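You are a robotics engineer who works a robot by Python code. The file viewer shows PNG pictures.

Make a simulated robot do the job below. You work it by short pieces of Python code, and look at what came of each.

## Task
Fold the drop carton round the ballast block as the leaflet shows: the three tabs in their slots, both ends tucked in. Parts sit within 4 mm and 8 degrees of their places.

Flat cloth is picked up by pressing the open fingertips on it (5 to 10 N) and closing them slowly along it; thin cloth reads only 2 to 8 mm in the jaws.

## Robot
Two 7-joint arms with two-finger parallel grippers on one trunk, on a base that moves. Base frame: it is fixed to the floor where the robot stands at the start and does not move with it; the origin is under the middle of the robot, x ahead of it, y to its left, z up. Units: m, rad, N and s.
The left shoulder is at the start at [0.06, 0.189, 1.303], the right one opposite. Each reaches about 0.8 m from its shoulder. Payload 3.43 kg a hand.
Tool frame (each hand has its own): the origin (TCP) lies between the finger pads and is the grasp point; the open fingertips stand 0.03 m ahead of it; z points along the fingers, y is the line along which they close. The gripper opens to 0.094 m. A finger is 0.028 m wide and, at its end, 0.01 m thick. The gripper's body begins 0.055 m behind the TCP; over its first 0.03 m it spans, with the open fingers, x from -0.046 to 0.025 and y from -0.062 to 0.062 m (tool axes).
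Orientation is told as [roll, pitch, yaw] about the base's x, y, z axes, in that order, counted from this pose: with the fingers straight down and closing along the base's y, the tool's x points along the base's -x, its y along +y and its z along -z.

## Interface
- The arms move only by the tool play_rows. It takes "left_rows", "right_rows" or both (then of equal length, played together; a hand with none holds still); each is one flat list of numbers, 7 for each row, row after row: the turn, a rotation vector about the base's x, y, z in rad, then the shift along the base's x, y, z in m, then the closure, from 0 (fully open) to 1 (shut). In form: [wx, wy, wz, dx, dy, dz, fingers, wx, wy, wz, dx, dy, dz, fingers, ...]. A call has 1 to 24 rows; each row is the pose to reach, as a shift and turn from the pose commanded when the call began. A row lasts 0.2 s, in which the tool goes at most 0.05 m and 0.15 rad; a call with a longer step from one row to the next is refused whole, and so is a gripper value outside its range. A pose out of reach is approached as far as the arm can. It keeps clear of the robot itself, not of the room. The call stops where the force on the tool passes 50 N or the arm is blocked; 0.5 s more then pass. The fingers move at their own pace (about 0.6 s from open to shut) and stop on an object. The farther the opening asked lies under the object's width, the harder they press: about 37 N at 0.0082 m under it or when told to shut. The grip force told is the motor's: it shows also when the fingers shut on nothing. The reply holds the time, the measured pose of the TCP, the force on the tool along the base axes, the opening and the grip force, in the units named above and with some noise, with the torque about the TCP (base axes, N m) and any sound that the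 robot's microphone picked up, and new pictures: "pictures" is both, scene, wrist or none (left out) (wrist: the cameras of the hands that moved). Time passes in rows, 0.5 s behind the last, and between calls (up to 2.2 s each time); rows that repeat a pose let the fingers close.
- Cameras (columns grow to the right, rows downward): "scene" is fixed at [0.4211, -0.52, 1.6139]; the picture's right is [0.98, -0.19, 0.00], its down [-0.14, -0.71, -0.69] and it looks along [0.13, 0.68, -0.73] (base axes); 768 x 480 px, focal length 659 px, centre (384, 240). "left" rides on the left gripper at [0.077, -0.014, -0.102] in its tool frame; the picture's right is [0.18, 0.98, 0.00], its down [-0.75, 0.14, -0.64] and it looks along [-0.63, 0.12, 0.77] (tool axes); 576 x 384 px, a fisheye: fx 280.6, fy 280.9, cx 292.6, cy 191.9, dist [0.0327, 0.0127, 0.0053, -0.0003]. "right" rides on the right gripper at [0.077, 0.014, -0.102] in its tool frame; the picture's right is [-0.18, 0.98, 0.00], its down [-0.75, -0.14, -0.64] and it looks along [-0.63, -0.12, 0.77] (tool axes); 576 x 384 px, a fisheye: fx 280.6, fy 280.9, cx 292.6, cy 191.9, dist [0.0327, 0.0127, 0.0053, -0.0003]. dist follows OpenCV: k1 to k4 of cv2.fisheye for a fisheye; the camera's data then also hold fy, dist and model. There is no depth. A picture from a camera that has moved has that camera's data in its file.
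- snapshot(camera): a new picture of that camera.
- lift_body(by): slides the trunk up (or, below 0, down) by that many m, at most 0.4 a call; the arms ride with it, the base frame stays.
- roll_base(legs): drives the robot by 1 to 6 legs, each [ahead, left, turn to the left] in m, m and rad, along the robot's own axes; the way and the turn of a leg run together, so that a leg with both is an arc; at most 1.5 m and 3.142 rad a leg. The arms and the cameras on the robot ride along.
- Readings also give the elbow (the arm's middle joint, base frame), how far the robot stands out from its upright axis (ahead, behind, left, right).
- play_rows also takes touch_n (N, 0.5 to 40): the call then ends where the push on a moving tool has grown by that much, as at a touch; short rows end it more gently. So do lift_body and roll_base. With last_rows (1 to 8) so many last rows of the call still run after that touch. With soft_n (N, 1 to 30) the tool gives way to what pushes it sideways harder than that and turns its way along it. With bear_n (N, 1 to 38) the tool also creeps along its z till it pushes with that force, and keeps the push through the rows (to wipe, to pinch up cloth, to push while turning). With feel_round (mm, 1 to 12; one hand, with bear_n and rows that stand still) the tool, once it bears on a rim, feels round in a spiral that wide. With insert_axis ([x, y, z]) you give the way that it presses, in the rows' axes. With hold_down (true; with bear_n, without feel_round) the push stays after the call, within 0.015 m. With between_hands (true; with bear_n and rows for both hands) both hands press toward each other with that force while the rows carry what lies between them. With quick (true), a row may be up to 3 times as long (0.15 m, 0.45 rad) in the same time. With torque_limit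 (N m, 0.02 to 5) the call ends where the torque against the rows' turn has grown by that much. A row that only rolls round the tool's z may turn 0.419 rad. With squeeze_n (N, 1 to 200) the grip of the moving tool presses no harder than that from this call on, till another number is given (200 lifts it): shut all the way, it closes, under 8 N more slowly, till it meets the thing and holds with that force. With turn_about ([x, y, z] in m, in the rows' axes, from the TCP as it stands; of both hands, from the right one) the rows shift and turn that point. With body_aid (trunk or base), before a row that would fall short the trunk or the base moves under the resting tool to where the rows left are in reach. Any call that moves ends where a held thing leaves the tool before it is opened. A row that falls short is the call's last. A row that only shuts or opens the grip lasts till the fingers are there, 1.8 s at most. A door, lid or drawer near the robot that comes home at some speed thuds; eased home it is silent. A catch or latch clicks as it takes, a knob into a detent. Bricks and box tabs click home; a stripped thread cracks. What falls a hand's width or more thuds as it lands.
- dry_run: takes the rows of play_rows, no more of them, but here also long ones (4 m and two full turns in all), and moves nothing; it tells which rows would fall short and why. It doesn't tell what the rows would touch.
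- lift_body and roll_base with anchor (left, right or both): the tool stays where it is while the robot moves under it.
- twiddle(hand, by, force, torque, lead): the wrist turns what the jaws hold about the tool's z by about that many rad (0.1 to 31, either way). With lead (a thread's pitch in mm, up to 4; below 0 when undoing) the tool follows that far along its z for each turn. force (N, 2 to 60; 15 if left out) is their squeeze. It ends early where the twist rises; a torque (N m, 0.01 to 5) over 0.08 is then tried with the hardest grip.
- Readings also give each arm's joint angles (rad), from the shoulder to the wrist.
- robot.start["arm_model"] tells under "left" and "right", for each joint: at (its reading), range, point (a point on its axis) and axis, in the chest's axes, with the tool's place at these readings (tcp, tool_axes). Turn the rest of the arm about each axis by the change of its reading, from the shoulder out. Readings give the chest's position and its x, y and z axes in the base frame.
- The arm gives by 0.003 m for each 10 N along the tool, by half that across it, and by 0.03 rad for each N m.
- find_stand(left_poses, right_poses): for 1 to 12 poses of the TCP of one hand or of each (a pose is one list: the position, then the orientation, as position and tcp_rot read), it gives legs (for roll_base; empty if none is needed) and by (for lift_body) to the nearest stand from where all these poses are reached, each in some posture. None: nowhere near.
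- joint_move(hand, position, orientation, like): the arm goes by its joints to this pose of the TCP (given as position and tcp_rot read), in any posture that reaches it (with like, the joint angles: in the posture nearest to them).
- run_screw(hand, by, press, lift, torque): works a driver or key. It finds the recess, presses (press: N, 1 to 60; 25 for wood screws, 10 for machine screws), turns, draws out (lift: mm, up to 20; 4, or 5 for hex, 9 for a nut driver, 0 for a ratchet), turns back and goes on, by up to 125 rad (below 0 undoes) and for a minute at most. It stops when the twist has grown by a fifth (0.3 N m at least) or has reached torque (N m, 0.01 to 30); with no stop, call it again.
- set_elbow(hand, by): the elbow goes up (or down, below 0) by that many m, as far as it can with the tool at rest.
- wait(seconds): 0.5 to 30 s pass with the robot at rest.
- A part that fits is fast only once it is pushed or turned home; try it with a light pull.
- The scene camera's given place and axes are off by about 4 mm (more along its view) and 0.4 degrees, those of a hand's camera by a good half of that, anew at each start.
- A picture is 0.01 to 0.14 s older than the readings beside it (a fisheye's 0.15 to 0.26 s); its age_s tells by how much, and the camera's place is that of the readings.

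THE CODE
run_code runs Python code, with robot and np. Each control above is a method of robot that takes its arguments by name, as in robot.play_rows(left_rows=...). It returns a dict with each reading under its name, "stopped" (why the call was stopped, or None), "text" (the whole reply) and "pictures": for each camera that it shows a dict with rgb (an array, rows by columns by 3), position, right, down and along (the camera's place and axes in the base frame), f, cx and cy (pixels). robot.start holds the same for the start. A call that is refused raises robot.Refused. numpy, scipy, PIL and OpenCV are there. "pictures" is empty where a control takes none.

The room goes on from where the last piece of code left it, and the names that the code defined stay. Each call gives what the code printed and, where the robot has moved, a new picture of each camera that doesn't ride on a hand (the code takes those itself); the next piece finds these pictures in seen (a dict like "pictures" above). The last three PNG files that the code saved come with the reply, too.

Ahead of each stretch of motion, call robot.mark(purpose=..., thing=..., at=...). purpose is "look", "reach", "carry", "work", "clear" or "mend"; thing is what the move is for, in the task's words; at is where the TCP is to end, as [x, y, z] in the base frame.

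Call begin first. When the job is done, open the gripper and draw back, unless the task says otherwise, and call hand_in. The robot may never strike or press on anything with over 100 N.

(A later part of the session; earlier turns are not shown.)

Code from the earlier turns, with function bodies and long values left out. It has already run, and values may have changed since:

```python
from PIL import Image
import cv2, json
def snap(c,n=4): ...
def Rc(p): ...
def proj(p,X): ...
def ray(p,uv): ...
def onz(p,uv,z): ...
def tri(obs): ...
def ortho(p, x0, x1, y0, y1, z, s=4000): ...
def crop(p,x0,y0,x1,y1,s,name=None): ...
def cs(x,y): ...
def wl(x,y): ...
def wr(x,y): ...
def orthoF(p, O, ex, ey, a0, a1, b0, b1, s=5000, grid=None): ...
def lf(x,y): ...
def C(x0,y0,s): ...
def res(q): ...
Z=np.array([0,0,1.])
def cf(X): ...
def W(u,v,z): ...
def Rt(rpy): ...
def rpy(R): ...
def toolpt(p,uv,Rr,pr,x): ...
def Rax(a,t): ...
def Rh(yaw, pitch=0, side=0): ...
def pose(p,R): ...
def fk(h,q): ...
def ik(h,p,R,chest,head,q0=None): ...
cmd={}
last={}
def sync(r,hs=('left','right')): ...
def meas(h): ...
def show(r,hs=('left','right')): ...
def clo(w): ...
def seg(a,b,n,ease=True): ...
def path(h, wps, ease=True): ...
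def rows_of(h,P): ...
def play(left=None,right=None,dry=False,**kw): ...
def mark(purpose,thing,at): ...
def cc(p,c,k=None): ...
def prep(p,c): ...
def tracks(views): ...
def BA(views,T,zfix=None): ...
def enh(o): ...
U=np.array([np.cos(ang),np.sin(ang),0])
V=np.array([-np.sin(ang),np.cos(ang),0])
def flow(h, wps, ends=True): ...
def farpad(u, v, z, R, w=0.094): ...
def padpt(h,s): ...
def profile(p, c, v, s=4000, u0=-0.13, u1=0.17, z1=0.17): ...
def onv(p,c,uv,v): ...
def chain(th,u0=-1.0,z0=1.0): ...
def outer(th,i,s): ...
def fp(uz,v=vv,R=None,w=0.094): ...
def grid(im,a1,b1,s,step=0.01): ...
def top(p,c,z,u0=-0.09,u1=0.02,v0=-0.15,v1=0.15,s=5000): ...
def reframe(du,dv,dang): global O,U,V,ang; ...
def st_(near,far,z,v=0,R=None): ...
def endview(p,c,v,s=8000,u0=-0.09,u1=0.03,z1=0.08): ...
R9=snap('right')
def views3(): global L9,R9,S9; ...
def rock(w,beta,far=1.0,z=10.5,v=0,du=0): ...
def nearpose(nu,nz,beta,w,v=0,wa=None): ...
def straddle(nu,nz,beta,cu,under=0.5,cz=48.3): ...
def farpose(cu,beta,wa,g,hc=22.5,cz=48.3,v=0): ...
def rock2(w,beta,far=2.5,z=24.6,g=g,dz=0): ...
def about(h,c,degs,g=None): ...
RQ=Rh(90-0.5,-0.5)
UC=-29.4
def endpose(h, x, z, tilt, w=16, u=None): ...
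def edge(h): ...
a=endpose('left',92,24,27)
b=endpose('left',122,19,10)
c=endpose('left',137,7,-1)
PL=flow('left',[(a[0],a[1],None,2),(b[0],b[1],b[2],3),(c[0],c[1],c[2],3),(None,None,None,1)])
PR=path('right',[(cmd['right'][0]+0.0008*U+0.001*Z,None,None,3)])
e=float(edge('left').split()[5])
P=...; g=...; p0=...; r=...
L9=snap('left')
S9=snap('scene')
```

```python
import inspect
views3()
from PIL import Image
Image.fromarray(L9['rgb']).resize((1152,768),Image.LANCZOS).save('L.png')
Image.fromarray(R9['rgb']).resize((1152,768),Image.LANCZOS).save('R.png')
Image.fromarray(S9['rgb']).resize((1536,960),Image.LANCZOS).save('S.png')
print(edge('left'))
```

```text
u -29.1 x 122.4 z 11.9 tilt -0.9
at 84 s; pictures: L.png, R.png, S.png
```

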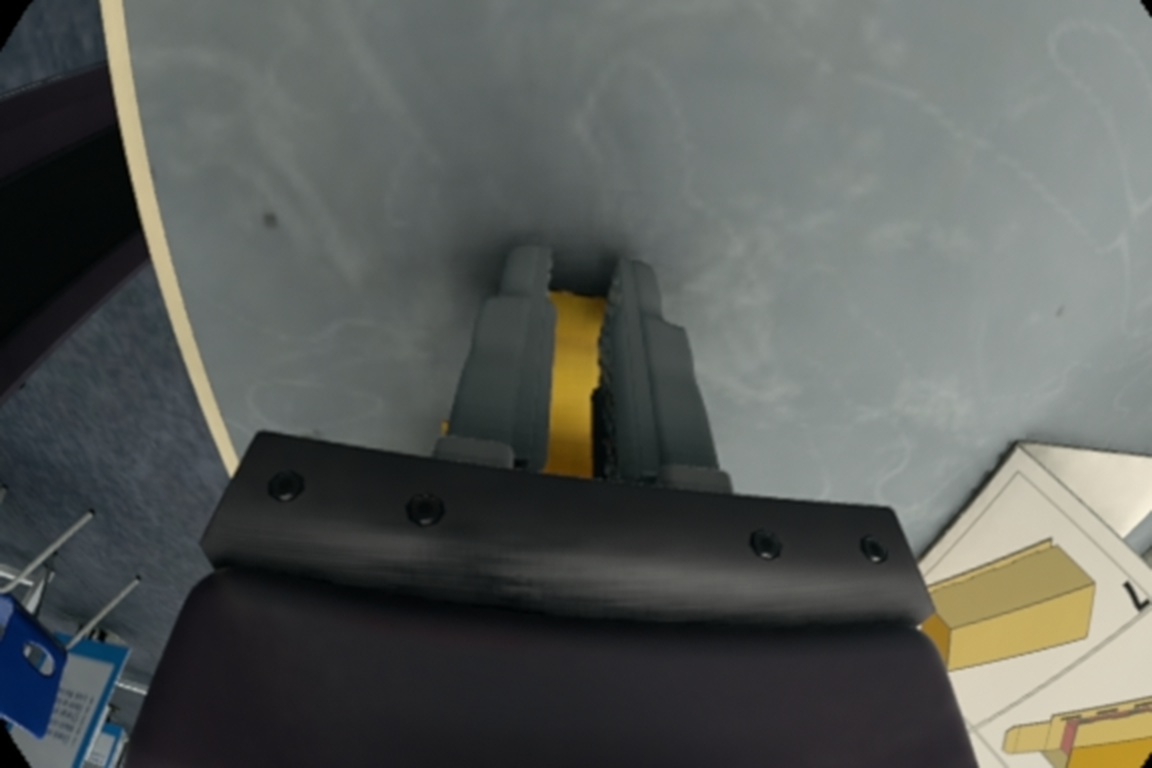

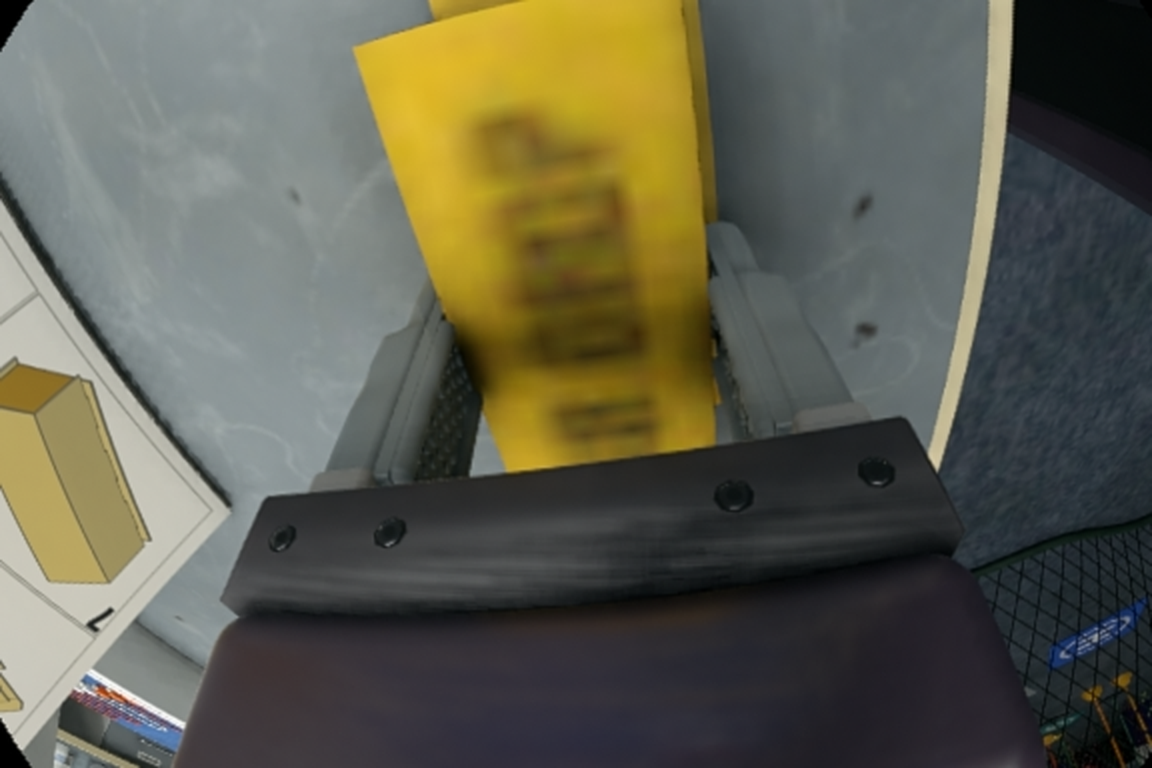

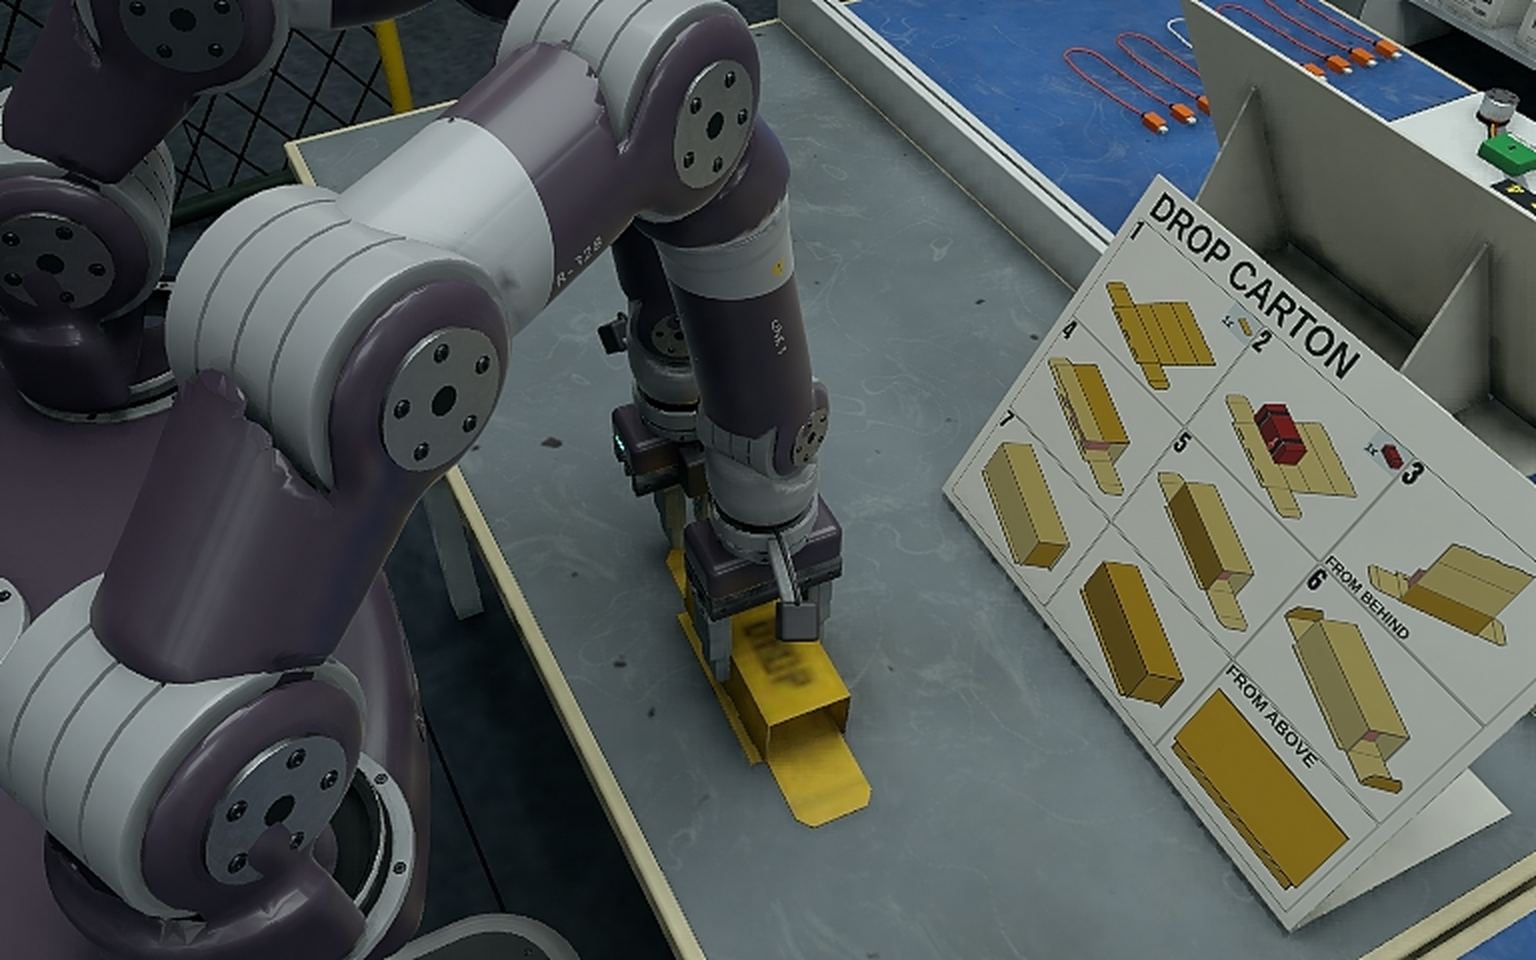

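```python
S9=snap('scene',10);L9=snap('left',10)
def gam(im,g=0.6): return Image.fromarray((255*(np.array(im)/255.)**g).astype(np.uint8))
def overlay(p,c,box,s,lines,g=0.6):
    x0,y0,x1,y1=box
    im=np.array(gam(crop(p,x0,y0,x1,y1,s),g)).copy()
    q=cc(p,c)
    for pts,col in lines:
        for a in pts:
            x,y=proj(q,W(*(np.array(a)/1000)))
            cv2.circle(im,(int(round((x+0.5-x0)*s)),int(round((y+0.5-y0)*s))),2,col,-1)
    return im
def outline(sg,z=2):
    P=[(UC+28.25,71),(UC+28.25,114),(UC+28.25,122),(UC+20,132),(UC-20,132),(UC-28.25,122),(UC-28.25,114),(UC-28.25,71)]
    out=[]
    for a,b in zip(P,P[1:]):
        for t in np.linspace(0,1,6): out.append((a[0]+(b[0]-a[0])*t,sg*(a[1]+(b[1]-a[1])*t),z))
    return out
print(proj(cc(S9,'scene'),W(UC/1000,0.132,0)))
Image.fromarray(np.hstack([overlay(S9,'scene',(315,235,375,315),10,[]),overlay(S9,'scene',(315,235,375,315),10,[(outline(1),(255,0,0))])])).save('a.png')
Image.fromarray(np.hstack([overlay(L9,'left',(210,110,370,250),5,[]),overlay(L9,'left',(210,110,370,250),5,[(outline(1),(255,0,0))])])).save('b.png')
Image.fromarray(np.hstack([overlay(S9,'scene',(365,335,445,425),8,[]),overlay(S9,'scene',(365,335,445,425),8,[(outline(-1),(255,0,0))])])).save('c.png')
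```

```text
[[345.85255832 271.6819531 ]]
Traceback (most recent call last):
  File "code53", line 19, in <module>
    Image.fromarray(np.hstack([overlay(S9,'scene',(315,235,375,315),10,[]),overlay(S9,'scene',(315,235,375,315),10,[(outline(1),(255,0,0))])])).save('a.png')
                                                                           ~~~~~~~^^^^^^^^^^^^^^^^^^^^^^^^^^^^^^^^^^^^^^^^^^^^^^^^^^^^^^^^^^
  File "code53", line 9, in overlay
    x,y=proj(q,W(*(np.array(a)/1000)))
    ^^^
ValueError: not enough values to unpack (expected 2, got 1)
at 84 s; pictures: none, as the robot has not moved
```

```python
def overlay(p,c,box,s,lines,g=0.6):
    x0,y0,x1,y1=box
    im=np.array(gam(crop(p,x0,y0,x1,y1,s),g)).copy()
    q=cc(p,c)
    for pts,col in lines:
        for a in pts:
            x,y=np.ravel(proj(q,W(*(np.array(a)/1000))))
            cv2.circle(im,(int(round((x+0.5-x0)*s)),int(round((y+0.5-y0)*s))),2,col,-1)
    return im
Image.fromarray(np.hstack([overlay(S9,'scene',(315,235,375,315),10,[]),overlay(S9,'scene',(315,235,375,315),10,[(outline(1),(255,0,0))])])).save('a.png')
Image.fromarray(np.hstack([overlay(L9,'left',(210,110,370,250),5,[]),overlay(L9,'left',(210,110,370,250),5,[(outline(1),(255,0,0))])])).save('b.png')
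Image.fromarray(np.hstack([overlay(S9,'scene',(365,335,445,425),8,[]),overlay(S9,'scene',(365,335,445,425),8,[(outline(-1),(255,0,0))])])).save('c.png')
```

```text
at 84 s; pictures: a.png, b.png, c.png
```

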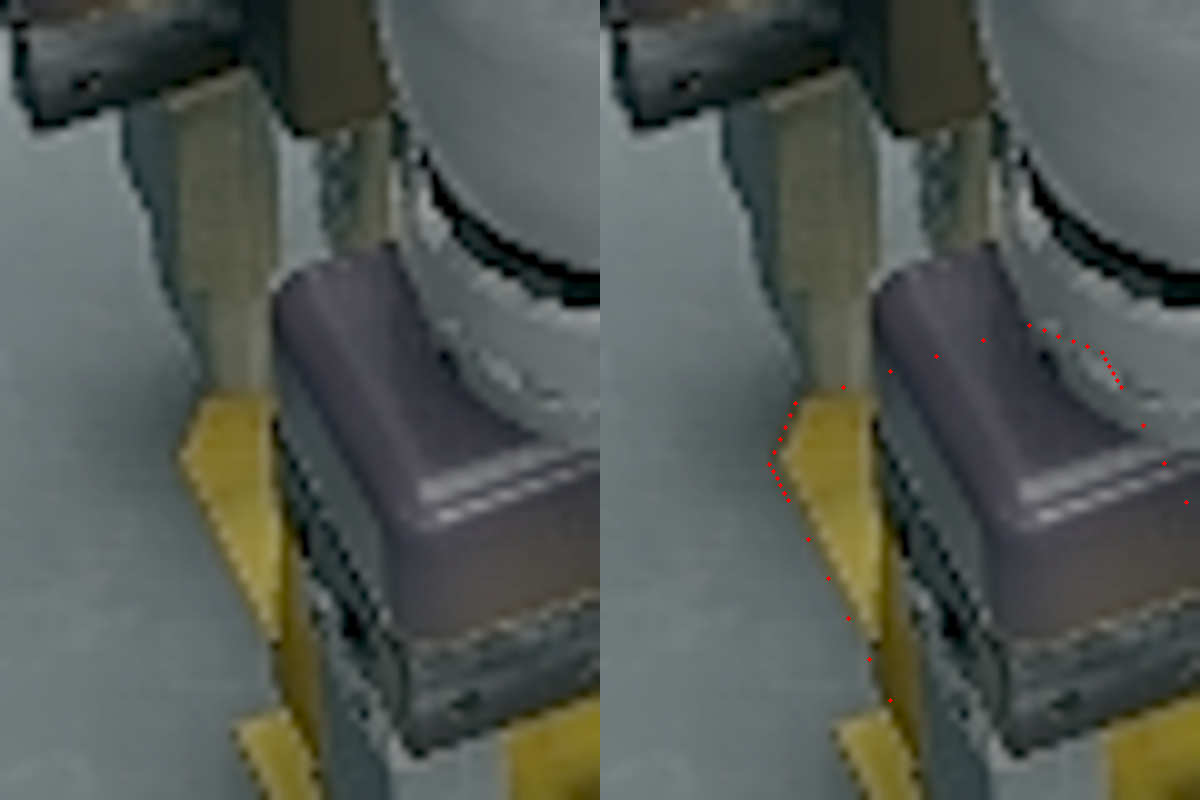

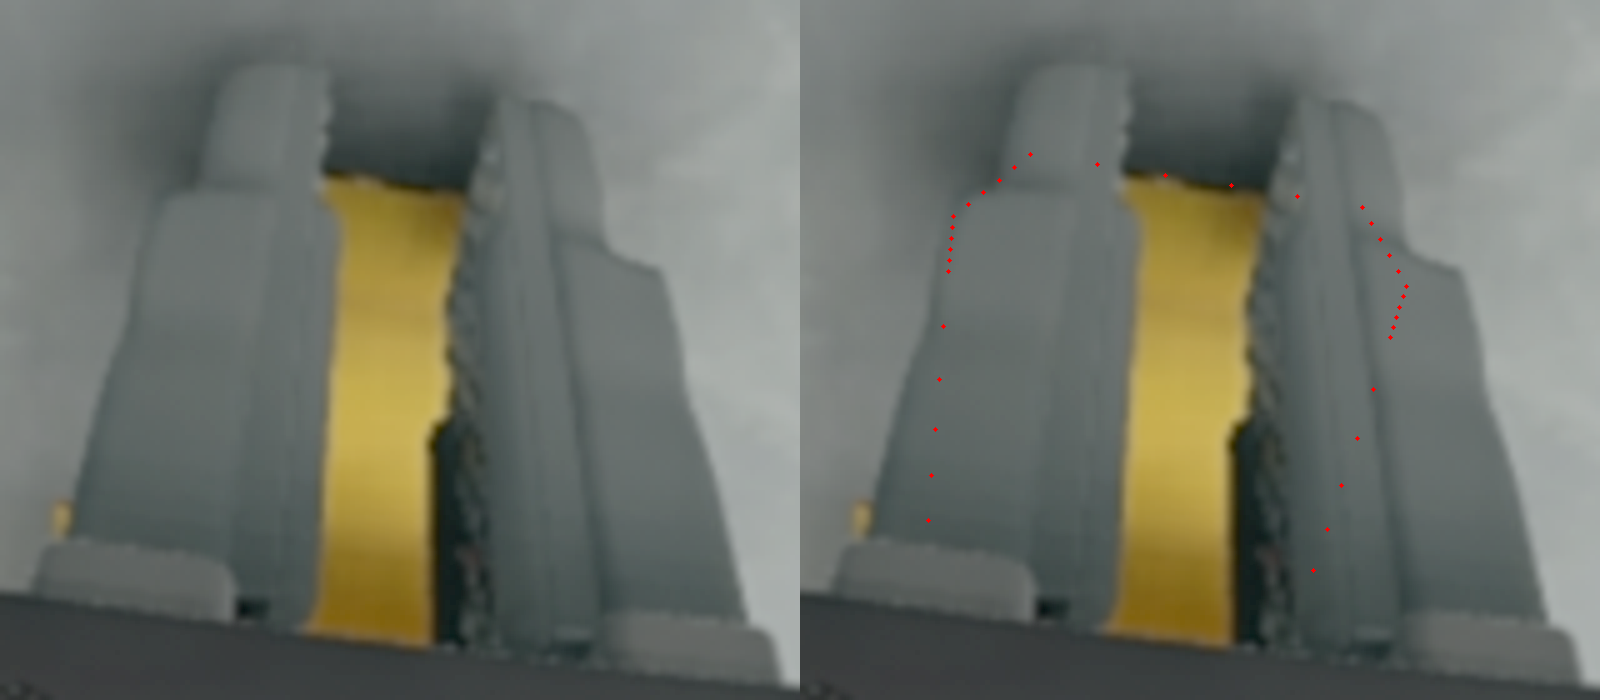

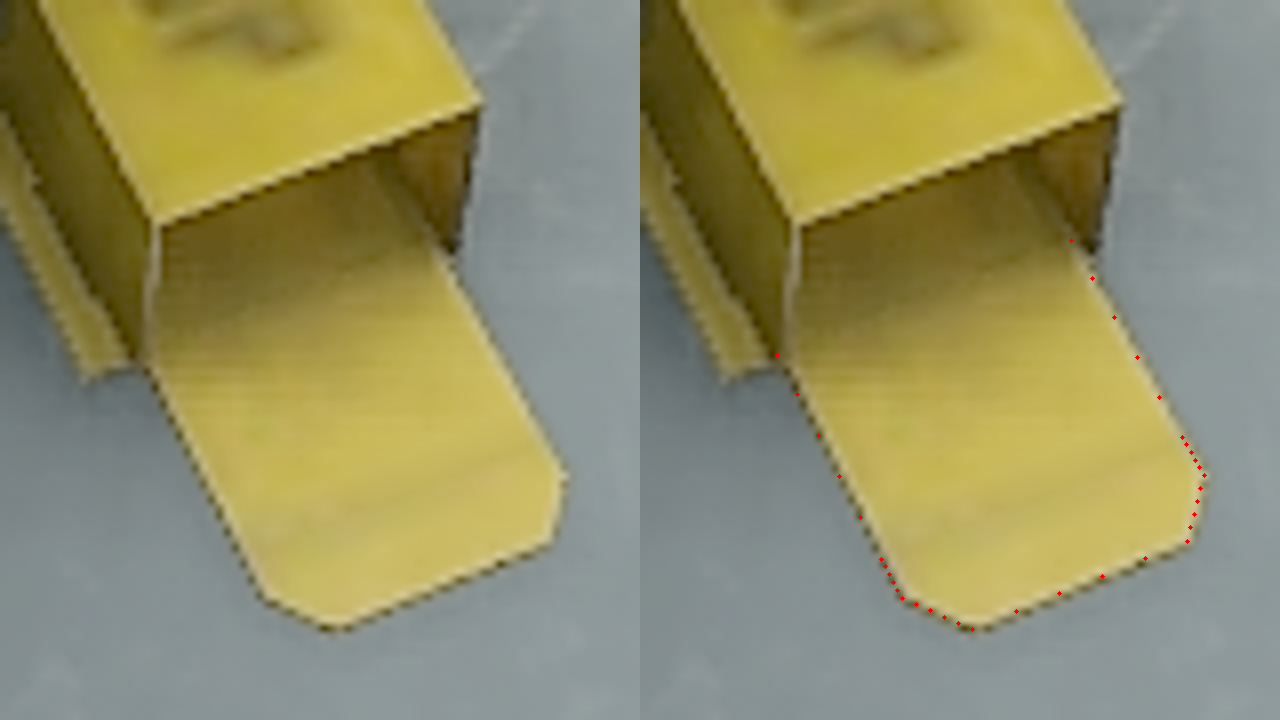

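```python
print('cmd-meas',(cf(cmd['left'][0])-cf(meas('left')[0]))*1000)
sync(last,['left'])
u0=-28.8
wps=[endpose('left',x,z,-1.0,u=u0)+[n] for x,z,n in[(133,8,2),(135.5,2.0,2),(134.5,-0.3,2),(130.2,-0.3,4),(130.2,-0.3,3)]]
for w_ in wps: w_[2]=cmd['left'][2]
mark('mend','left tongue',wps[-1][0])
r=play(left=flow('left',wps))
print(edge('left'));print(r['text'])
L9=snap('left');S9=snap('scene')
Image.fromarray(np.hstack([overlay(L9,'left',(210,110,370,250),5,[]),overlay(L9,'left',(210,110,370,250),5,[(outline(1),(255,0,0))])])).save('b.png')
```

```text
cmd-meas [-0.98921917  1.34113951 -1.4       ]
max step 0.0068 0.002 rows 13
t 86.7 stopped: None
  > left joints allow a turn about the tool's z of: [2.443, -4.189]
  > stops so far: 1, the hardest at 53 N
  left uvz mm [-29.1 146.5  30.4] err [-0.3  2.8  0.5] [-0.1 -0.   0. ] F [1.  2.9 2.3] M [ 0.09 -0.02 -0.01] w 0.0165 gf 0.0
  right uvz mm [-25.9   2.2  53.1] err [ 1.5 -1.6  3.7] [-0.1  0.6  0.1] F [-0.3 -0.4  0.3] M [0.   0.1  0.01] w 0.0627 gf 10.8
u -29.1 x 133.0 z 0.2 tilt -0.9
time: 86.7
left_position: [0.4857, 0.1728, 0.8504]
left_tcp_rot: [0.0, 0.016, -1.336]
left_force: [0.3, 3.1, 2.3]
left_mean force: [-0.24, 3.9, 2.41]
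left_moment: [0.09, 0.0, -0.01]
left_width: 0.0165
left_gripper_force: 0.0
left_joint angles: [-0.206, 0.735, 0.574, 1.71, -0.155, 0.122, -1.248]
left_elbow: [0.4204, 0.1636, 1.319]
right_position: [0.5224, 0.0332, 0.8731]
right_tcp_rot: [0.001, 0.001, 1.811]
right_force: [-0.2, -0.5, 0.3]
right_mean force: [-0.39, -1.12, 0.14]
right_moment: [-0.02, 0.1, 0.01]
right_width: 0.0627
right_gripper_force: 10.8
right_joint angles: [-0.48, 0.791, 0.401, 1.726, -0.007, 0.223, -1.051]
right_elbow: [0.4515, -0.0325, 1.3338]
left joints allow a turn about the tool's z of: [2.443, -4.189]
trunk travel left (down, up): [-0.768, 0.222]
robot x, y, heading: [0.1416, -0.0552, 0.275]
stands out: [0.44, 0.255, 0.267, 0.276]
chest position: [0.1463, -0.0524, 1.1955]
chest axes: [[0.9622, 0.2724, -0.0018], [-0.2724, 0.9622, -0.0007], [0.0015, 0.0011, 1.0]]
stops so far: 1, the hardest at 53 N
at 87 s; pictures: scene, b.png
```

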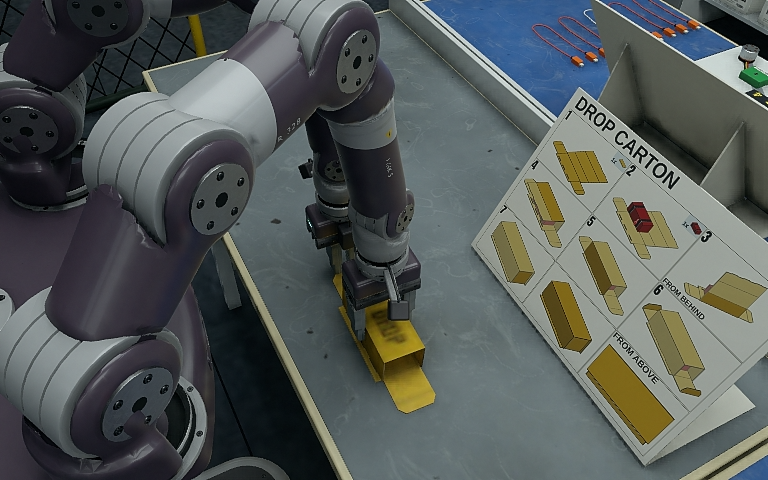

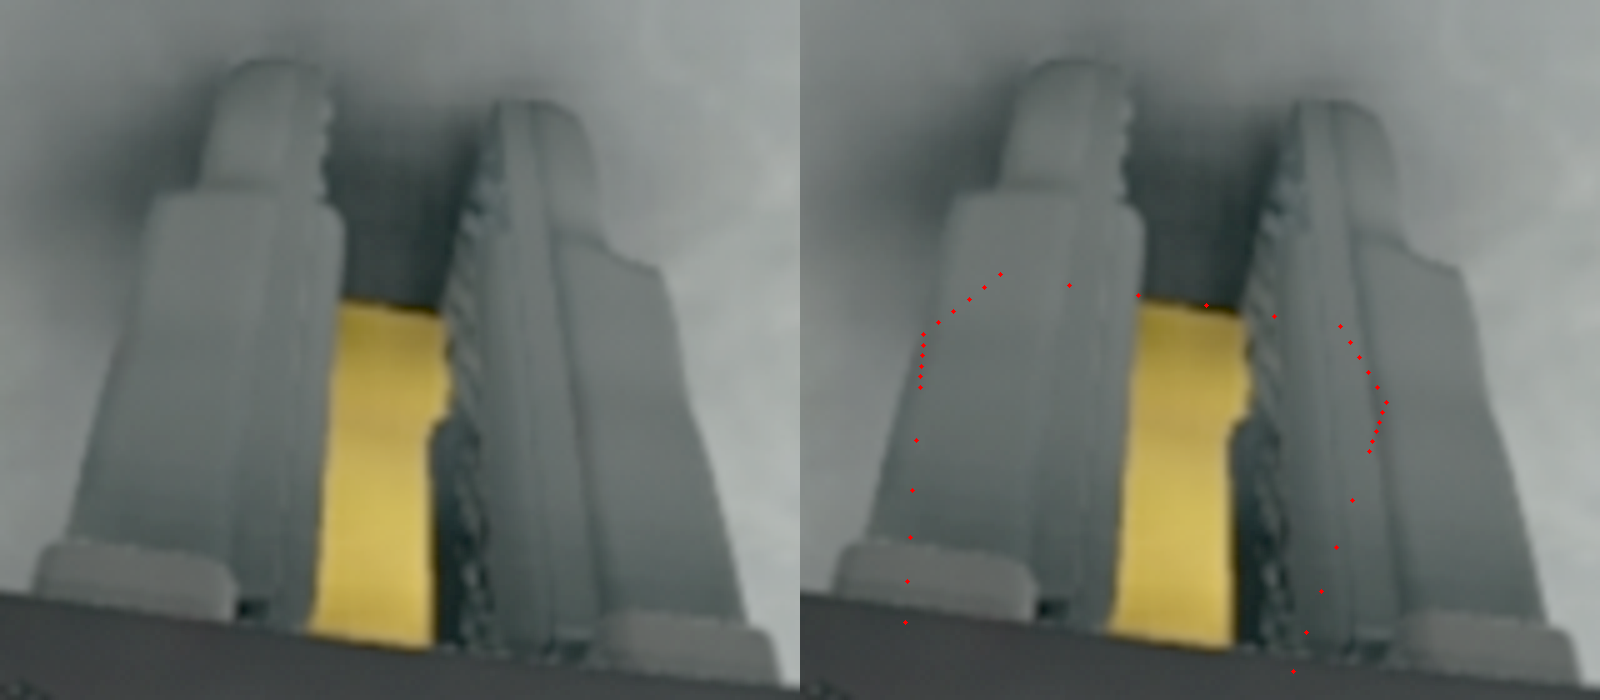

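```python
wps=[endpose('left',x,z,-1.0,u=u0)+[n] for x,z,n in[(128.2,0.0,2),(128.2,0.0,3)]]
for w_ in wps: w_[2]=cmd['left'][2]
mark('work','left tongue',wps[-1][0])
r=play(left=flow('left',wps))
print(edge('left'),r['left_mean force'],r['right_mean force'])
L9=snap('left');S9=snap('scene')
p,R=meas('left')
fing=[tuple(cf(p+R@np.array([x,s*0.00825,z]))*1000) for s in(1,-1) for x,z in[(-0.014,0.03),(-0.007,0.03),(0,0.03),(0.007,0.03),(0.014,0.03),(-0.014,0.025),(-0.014,0.02),(-0.014,0.01),(0.014,0.02)]]
Image.fromarray(np.hstack([overlay(L9,'left',(240,115,350,215),7,[]),overlay(L9,'left',(240,115,350,215),7,[(outline(1),(255,0,0)),(fing,(0,255,0))])])).save('b.png')
```

```text
max step 0.0014 0.0 rows 5
t 87.8 stopped: None
  > left joints allow a turn about the tool's z of: [2.269, -4.189]
  > stops so far: 1, the hardest at 53 N
  left uvz mm [-27.4 143.5  29.9] err [ 1.4  1.8 -0.3] [0.3 0.  0.3] F [0.5 8.7 2.8] M [ 0.22  0.03 -0.02] w 0.0165 gf 0.1
  right uvz mm [-25.4   0.5  52.1] err [ 1.9 -3.3  2.7] [-0.3  0.7  0.1] F [ 0.7 -6.3  0.4] M [-0.08  0.05  0.05] w 0.0625 gf 10.5
u -27.4 x 130.2 z -0.4 tilt -1.3 [-1.84, 8.64, 3.29] [1.81, -5.91, 0.81]
at 88 s; pictures: scene, b.png
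```

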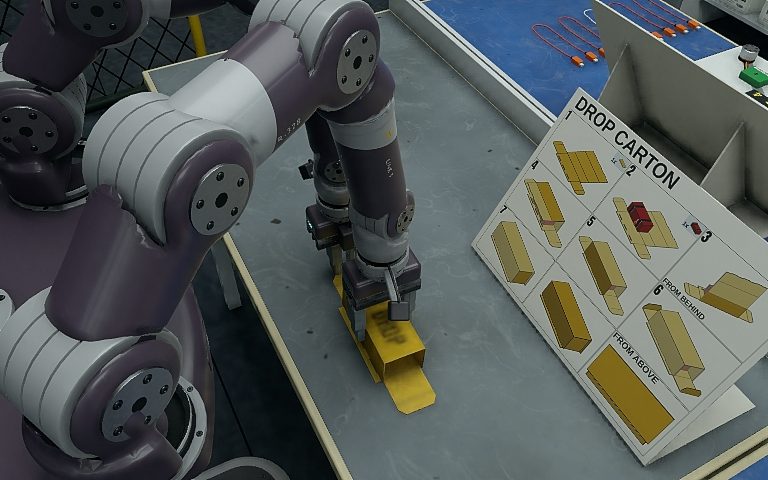

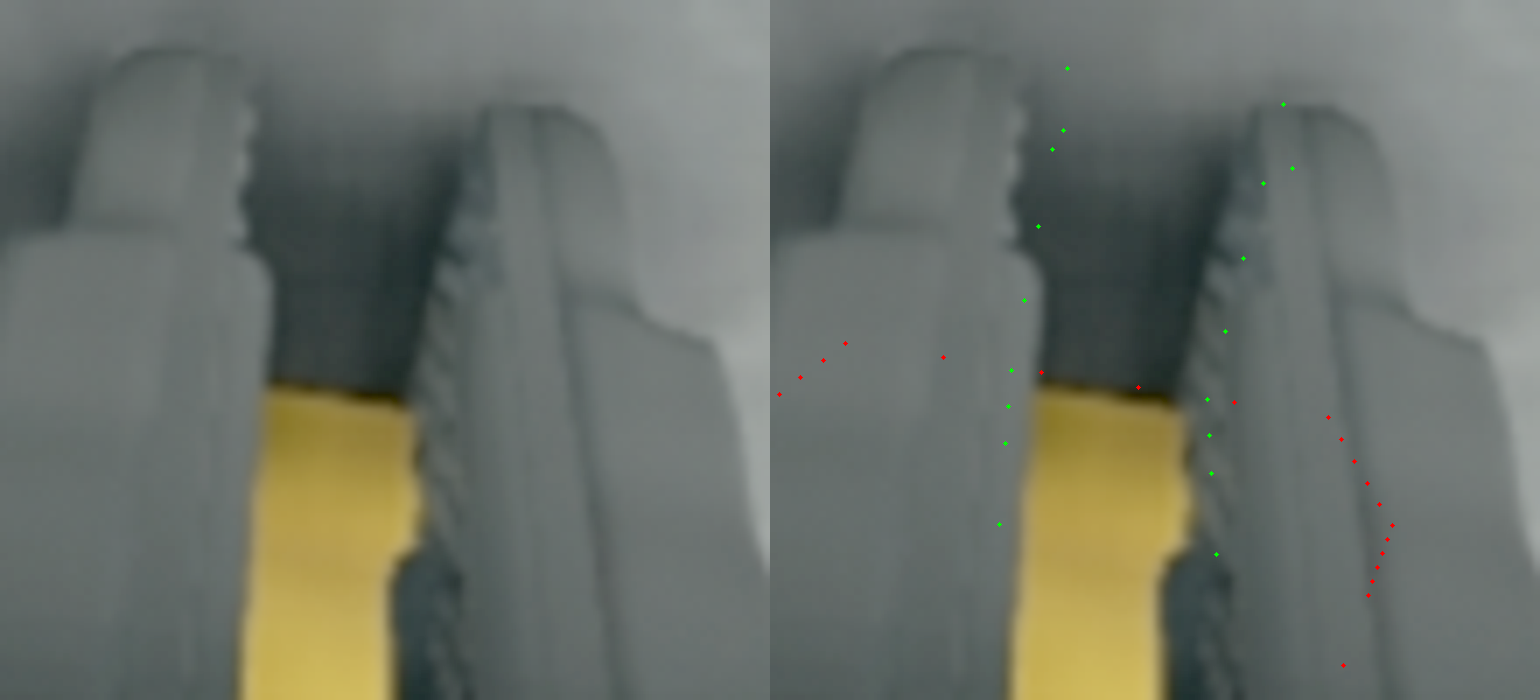

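```python
wps=[endpose('left',x,z,-1.0,u=u0)+[n] for x,z,n in[(127.8,4,2),(126.2,8,2),(123.5,10.3,2),(119,10.5,2),(113,9.8,2),(109.5,9.3,2),(109.5,9.3,3)]]
for w_ in wps: w_[2]=cmd['left'][2]
P=flow('left',wps)
d=robot.dry_run(left_rows=rows_of('left',P));print(d['text'][:300])
mark('work','left tongue',wps[-1][0])
r=play(left=P)
print(edge('left'),r['left_mean force'],r['right_mean force'])
L9=snap('left');S9=snap('scene')
Image.fromarray(np.hstack([overlay(L9,'left',(210,110,370,250),5,[]),overlay(L9,'left',(210,110,370,250),5,[(outline(1),(255,0,0))])])).save('b.png')
Image.fromarray(np.hstack([overlay(S9,'scene',(315,235,375,315),10,[]),overlay(S9,'scene',(315,235,375,315),10,[(outline(1),(255,0,0))])])).save('a.png')
```

```text
max step 0.0031 0.0 rows 15
every row is in reach
t 90.9 stopped: None
  > left joints allow a turn about the tool's z of: [1.92, -4.189]
  > stops so far: 1, the hardest at 53 N
  left uvz mm [-28.9 124.7  40.2] err [-0.1  1.7  0.7] [-0.   0.1  0.3] F [0.1 0.4 0.4] M [0.06 0.02 0.01] w 0.0165 gf 0.0
  right uvz mm [-27.1   1.5  51.2] err [ 0.3 -2.3  1.8] [-0.2  0.7  0.2] F [-0.1 -2.2 -0.1] M [-0.09  0.09  0.02] w 0.0624 gf 9.6
u -28.8 x 111.2 z 10.0 tilt -1.0 [-0.55, 1.17, -0.09] [0.54, -1.87, 1.04]
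at 91 s; pictures: scene, b.png, a.png
```

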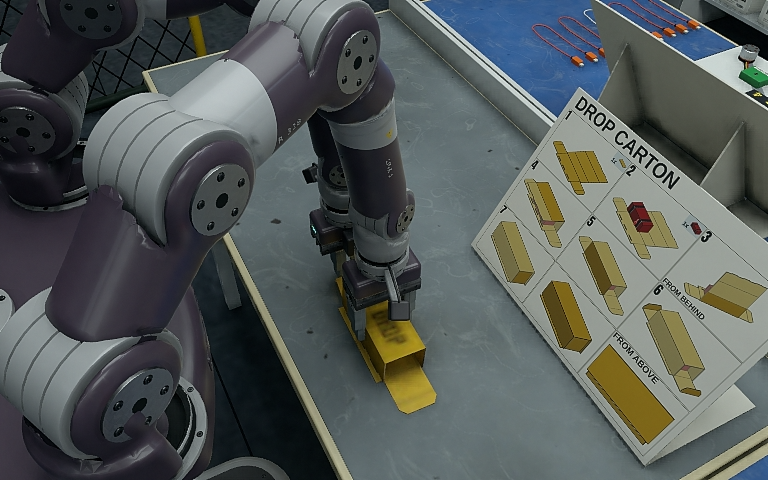

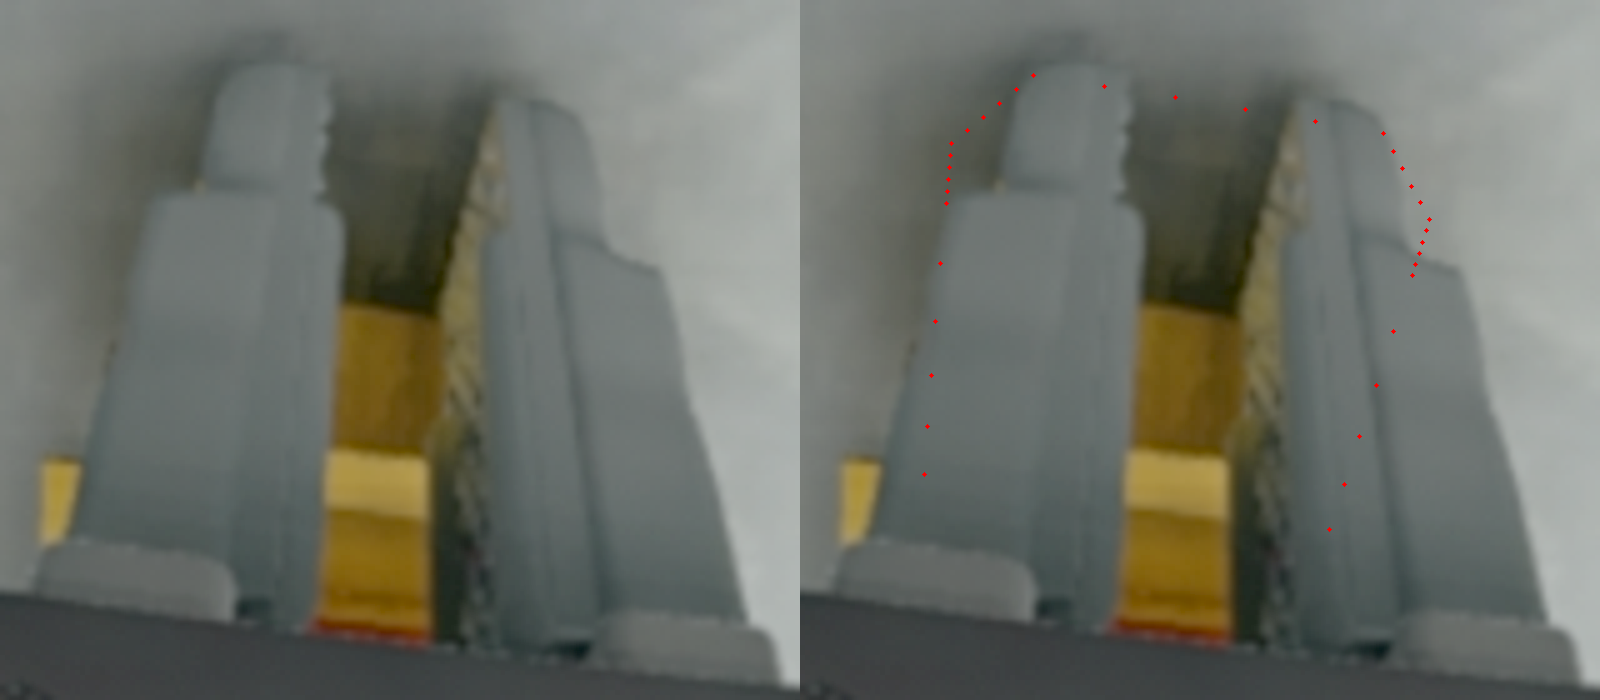

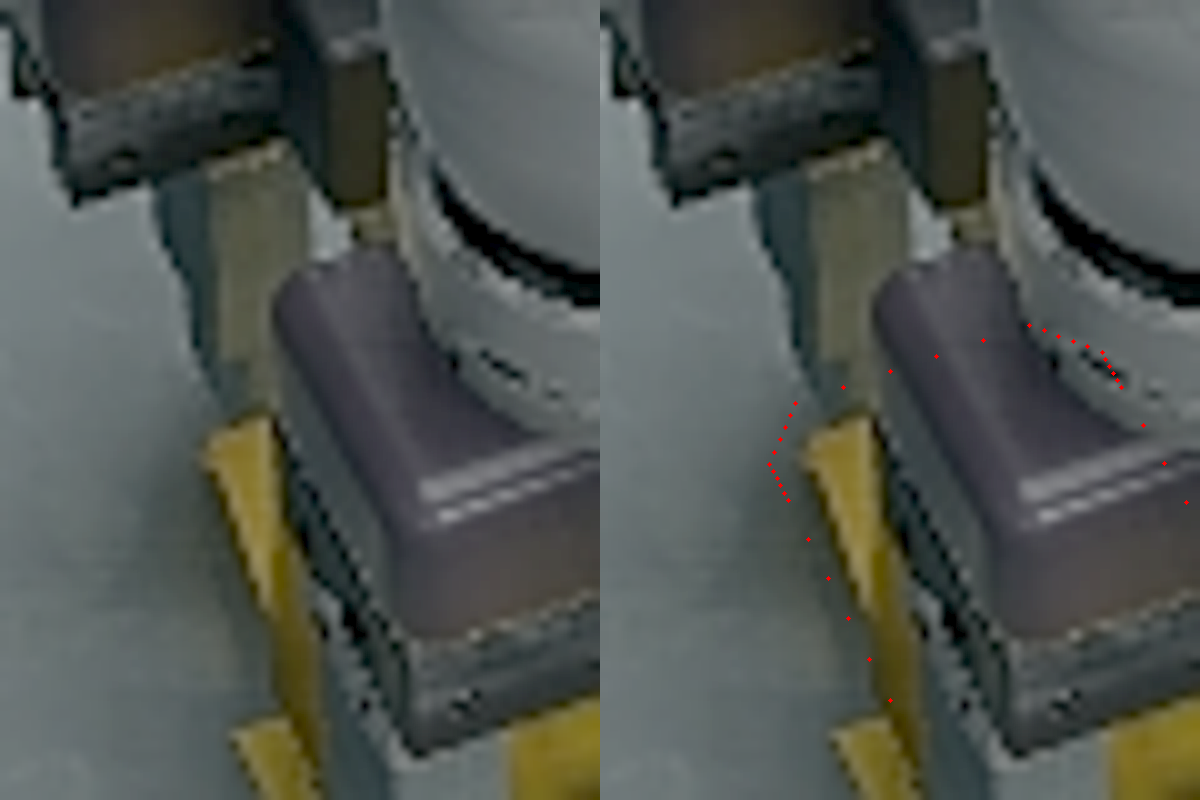

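```python
from scipy.optimize import brentq, least_squares
def rayxz(p,c,px,py,sg=1):
    q=cc(p,c);d=np.ravel(ray(q,px,py)) if False else None
    return q
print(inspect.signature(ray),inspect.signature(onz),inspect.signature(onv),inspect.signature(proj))
q=cc(L9,'left')
for nm,(X,Y) in {'B':(390,310),'T':(380,452),'fl':(378,515),'blk':(370,625)}.items():
    px,py=210+X/5-0.5,110+Y/5-0.5
    for z in(2,10,20,30):
        try: print(nm,z,(cf(np.ravel(onz(q,[px,py],0.82+z/1000)))*1000).round(1))
        except Exception as e: print(e)
```

```text
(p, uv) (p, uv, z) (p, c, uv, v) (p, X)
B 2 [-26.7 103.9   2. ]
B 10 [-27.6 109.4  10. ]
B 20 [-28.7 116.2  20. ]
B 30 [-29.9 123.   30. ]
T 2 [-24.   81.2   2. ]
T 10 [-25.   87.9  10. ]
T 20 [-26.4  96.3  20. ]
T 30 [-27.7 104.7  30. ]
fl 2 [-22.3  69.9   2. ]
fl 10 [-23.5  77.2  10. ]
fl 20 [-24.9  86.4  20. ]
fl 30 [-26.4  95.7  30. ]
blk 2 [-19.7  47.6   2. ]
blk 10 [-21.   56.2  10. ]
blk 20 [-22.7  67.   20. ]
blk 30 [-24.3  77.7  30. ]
at 91 s; pictures: none, as the robot has not moved
```

```python
def shape(sg,tA,tB,n=5,du=0,dv=0):
    A=np.array([71,1.]);a=np.radians(tA);b=np.radians(tA+tB)
    def pt(u,s):
        q=A+min(s,43)*np.array([np.cos(a),np.sin(a)])+max(s-43,0)*np.array([np.cos(b),np.sin(b)])
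        return (UC+u+du,sg*q[0]+dv,q[1])
    P=[(28.25,0),(28.25,43),(28.25,51),(20,61),(-20,61),(-28.25,51),(-28.25,43),(-28.25,0)]
    out=[]
    for p,q in list(zip(P,P[1:]))+[((28.25,43),(-28.25,43))]:
        for t in np.linspace(0,1,n*2): out.append(pt(p[0]+(q[0]-p[0])*t,p[1]+(q[1]-p[1])*t))
    return out
S9=snap('scene',10)
bx=(325,255,365,310)
Image.fromarray(np.hstack([overlay(S9,'scene',bx,14,[]),overlay(S9,'scene',bx,14,[(shape(1,19,89,du=1),(255,0,0))]),overlay(S9,'scene',bx,14,[(shape(1,39,-108,du=1),(0,0,255))])])).save('a.png')
bx=(200,110,380,260)
Image.fromarray(np.hstack([overlay(L9,'left',bx,4,[(shape(1,19,89),(255,0,0))]),overlay(L9,'left',bx,4,[(shape(1,39,-108),(0,0,255))])])).save('b.png')
```

```text
at 91 s; pictures: a.png, b.png
```

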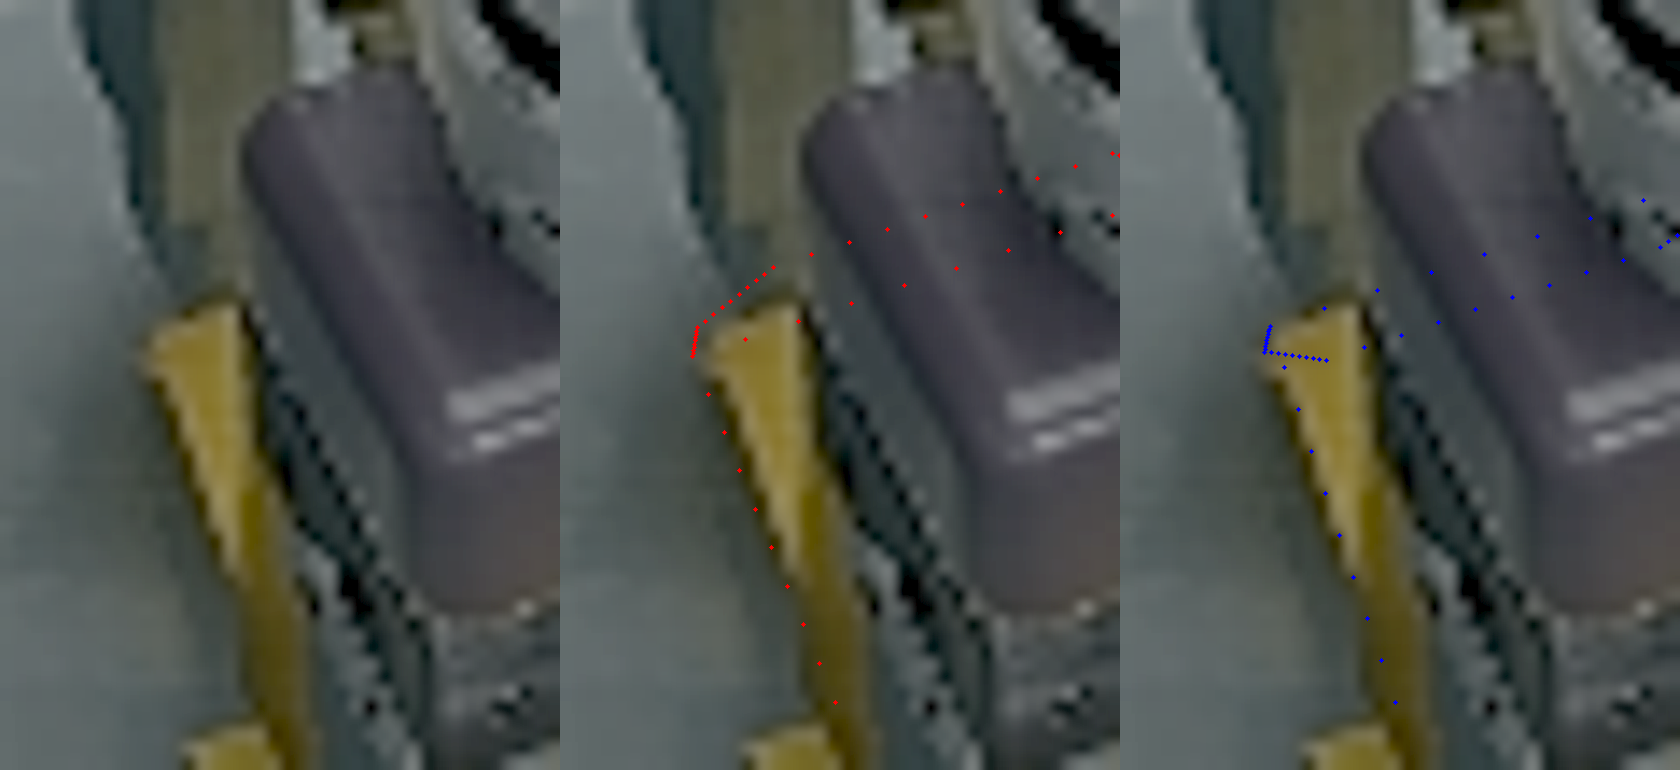

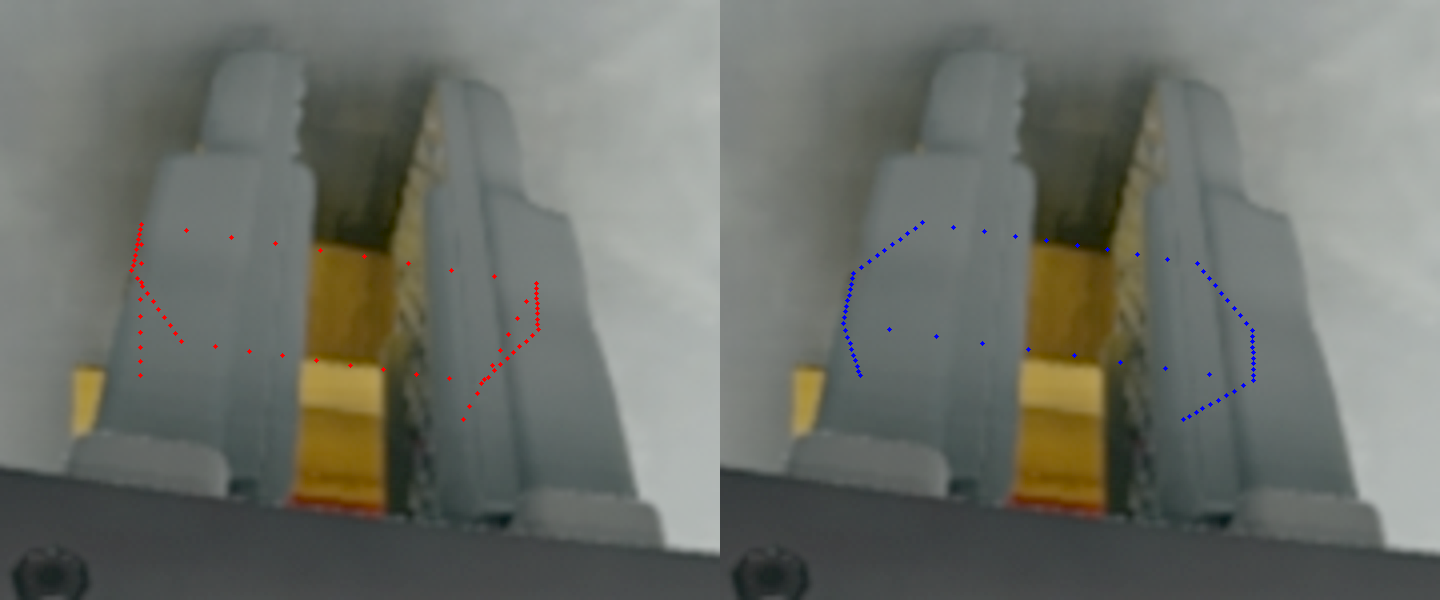

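```python
def e2(d): return np.array([np.cos(np.radians(d)),np.sin(np.radians(d))])
def tipT(tA,tB,s=18): return np.array([71,1.])+43*e2(tA)+s*e2(tA+tB)
sync(last,['left']);g=cmd['left'][2]
wps=[]
for tA,tB,lean,n in[(48,-102,8,2),(60,-96,17,2),(71,-92,23,2),(82,-88,26,2),(82,-88,26,4)]:
    q=tipT(tA,tB)-3.0*e2(90-lean);print(q.round(1))
    w_=endpose('left',q[0],q[1],lean,u=u0);w_[2]=g;wps.append(w_+[n])
P=flow('left',wps)
d=robot.dry_run(left_rows=rows_of('left',P));print(d['text'][:300])
mark('mend','left end flap',wps[-1][0])
r=play(left=P)
print(edge('left'),r['left_mean force'],r['right_mean force'])
L9=snap('left');S9=snap('scene')
bx=(200,110,380,260)
Image.fromarray(np.hstack([overlay(L9,'left',bx,4,[]),overlay(L9,'left',bx,4,[(shape(1,82,-88),(0,0,255))])])).save('b.png')
bx=(325,245,375,310)
Image.fromarray(np.hstack([overlay(S9,'scene',bx,12,[]),overlay(S9,'scene',bx,12,[(shape(1,82,-88,du=1),(0,0,255))])])).save('a.png')
```

```text
[109.9  15.4]
[106.2  24.8]
[100.6  32.4]
[93.6 39. ]
[93.6 39. ]
max step 0.0048 0.082 rows 12
every row is in reach
t 93.4 stopped: None
  > left joints allow a turn about the tool's z of: [0.698, -6.109]
  > stops so far: 1, the hardest at 53 N
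  left uvz mm [-28.1 119.2  58.1] err [ 0.7 -0.1 -1.7] [0.3 0.1 0. ] F [0.  4.7 0.4] M [ 0.09  0.02 -0.02] w 0.0165 gf 0.1
  right uvz mm [-27.4   1.5  51.2] err [ 0.  -2.3  1.8] [-0.1  0.8 -0.1] F [ 0.6 -4.5  0.9] M [-0.06  0.16 -0.07] w 0.0624 gf 10.0
u -28.1 x 93.6 z 37.2 tilt 25.7 [-1.11, 5.28, -0.26] [0.7, -4.03, 0.93]
at 93 s; pictures: scene, b.png, a.png
```

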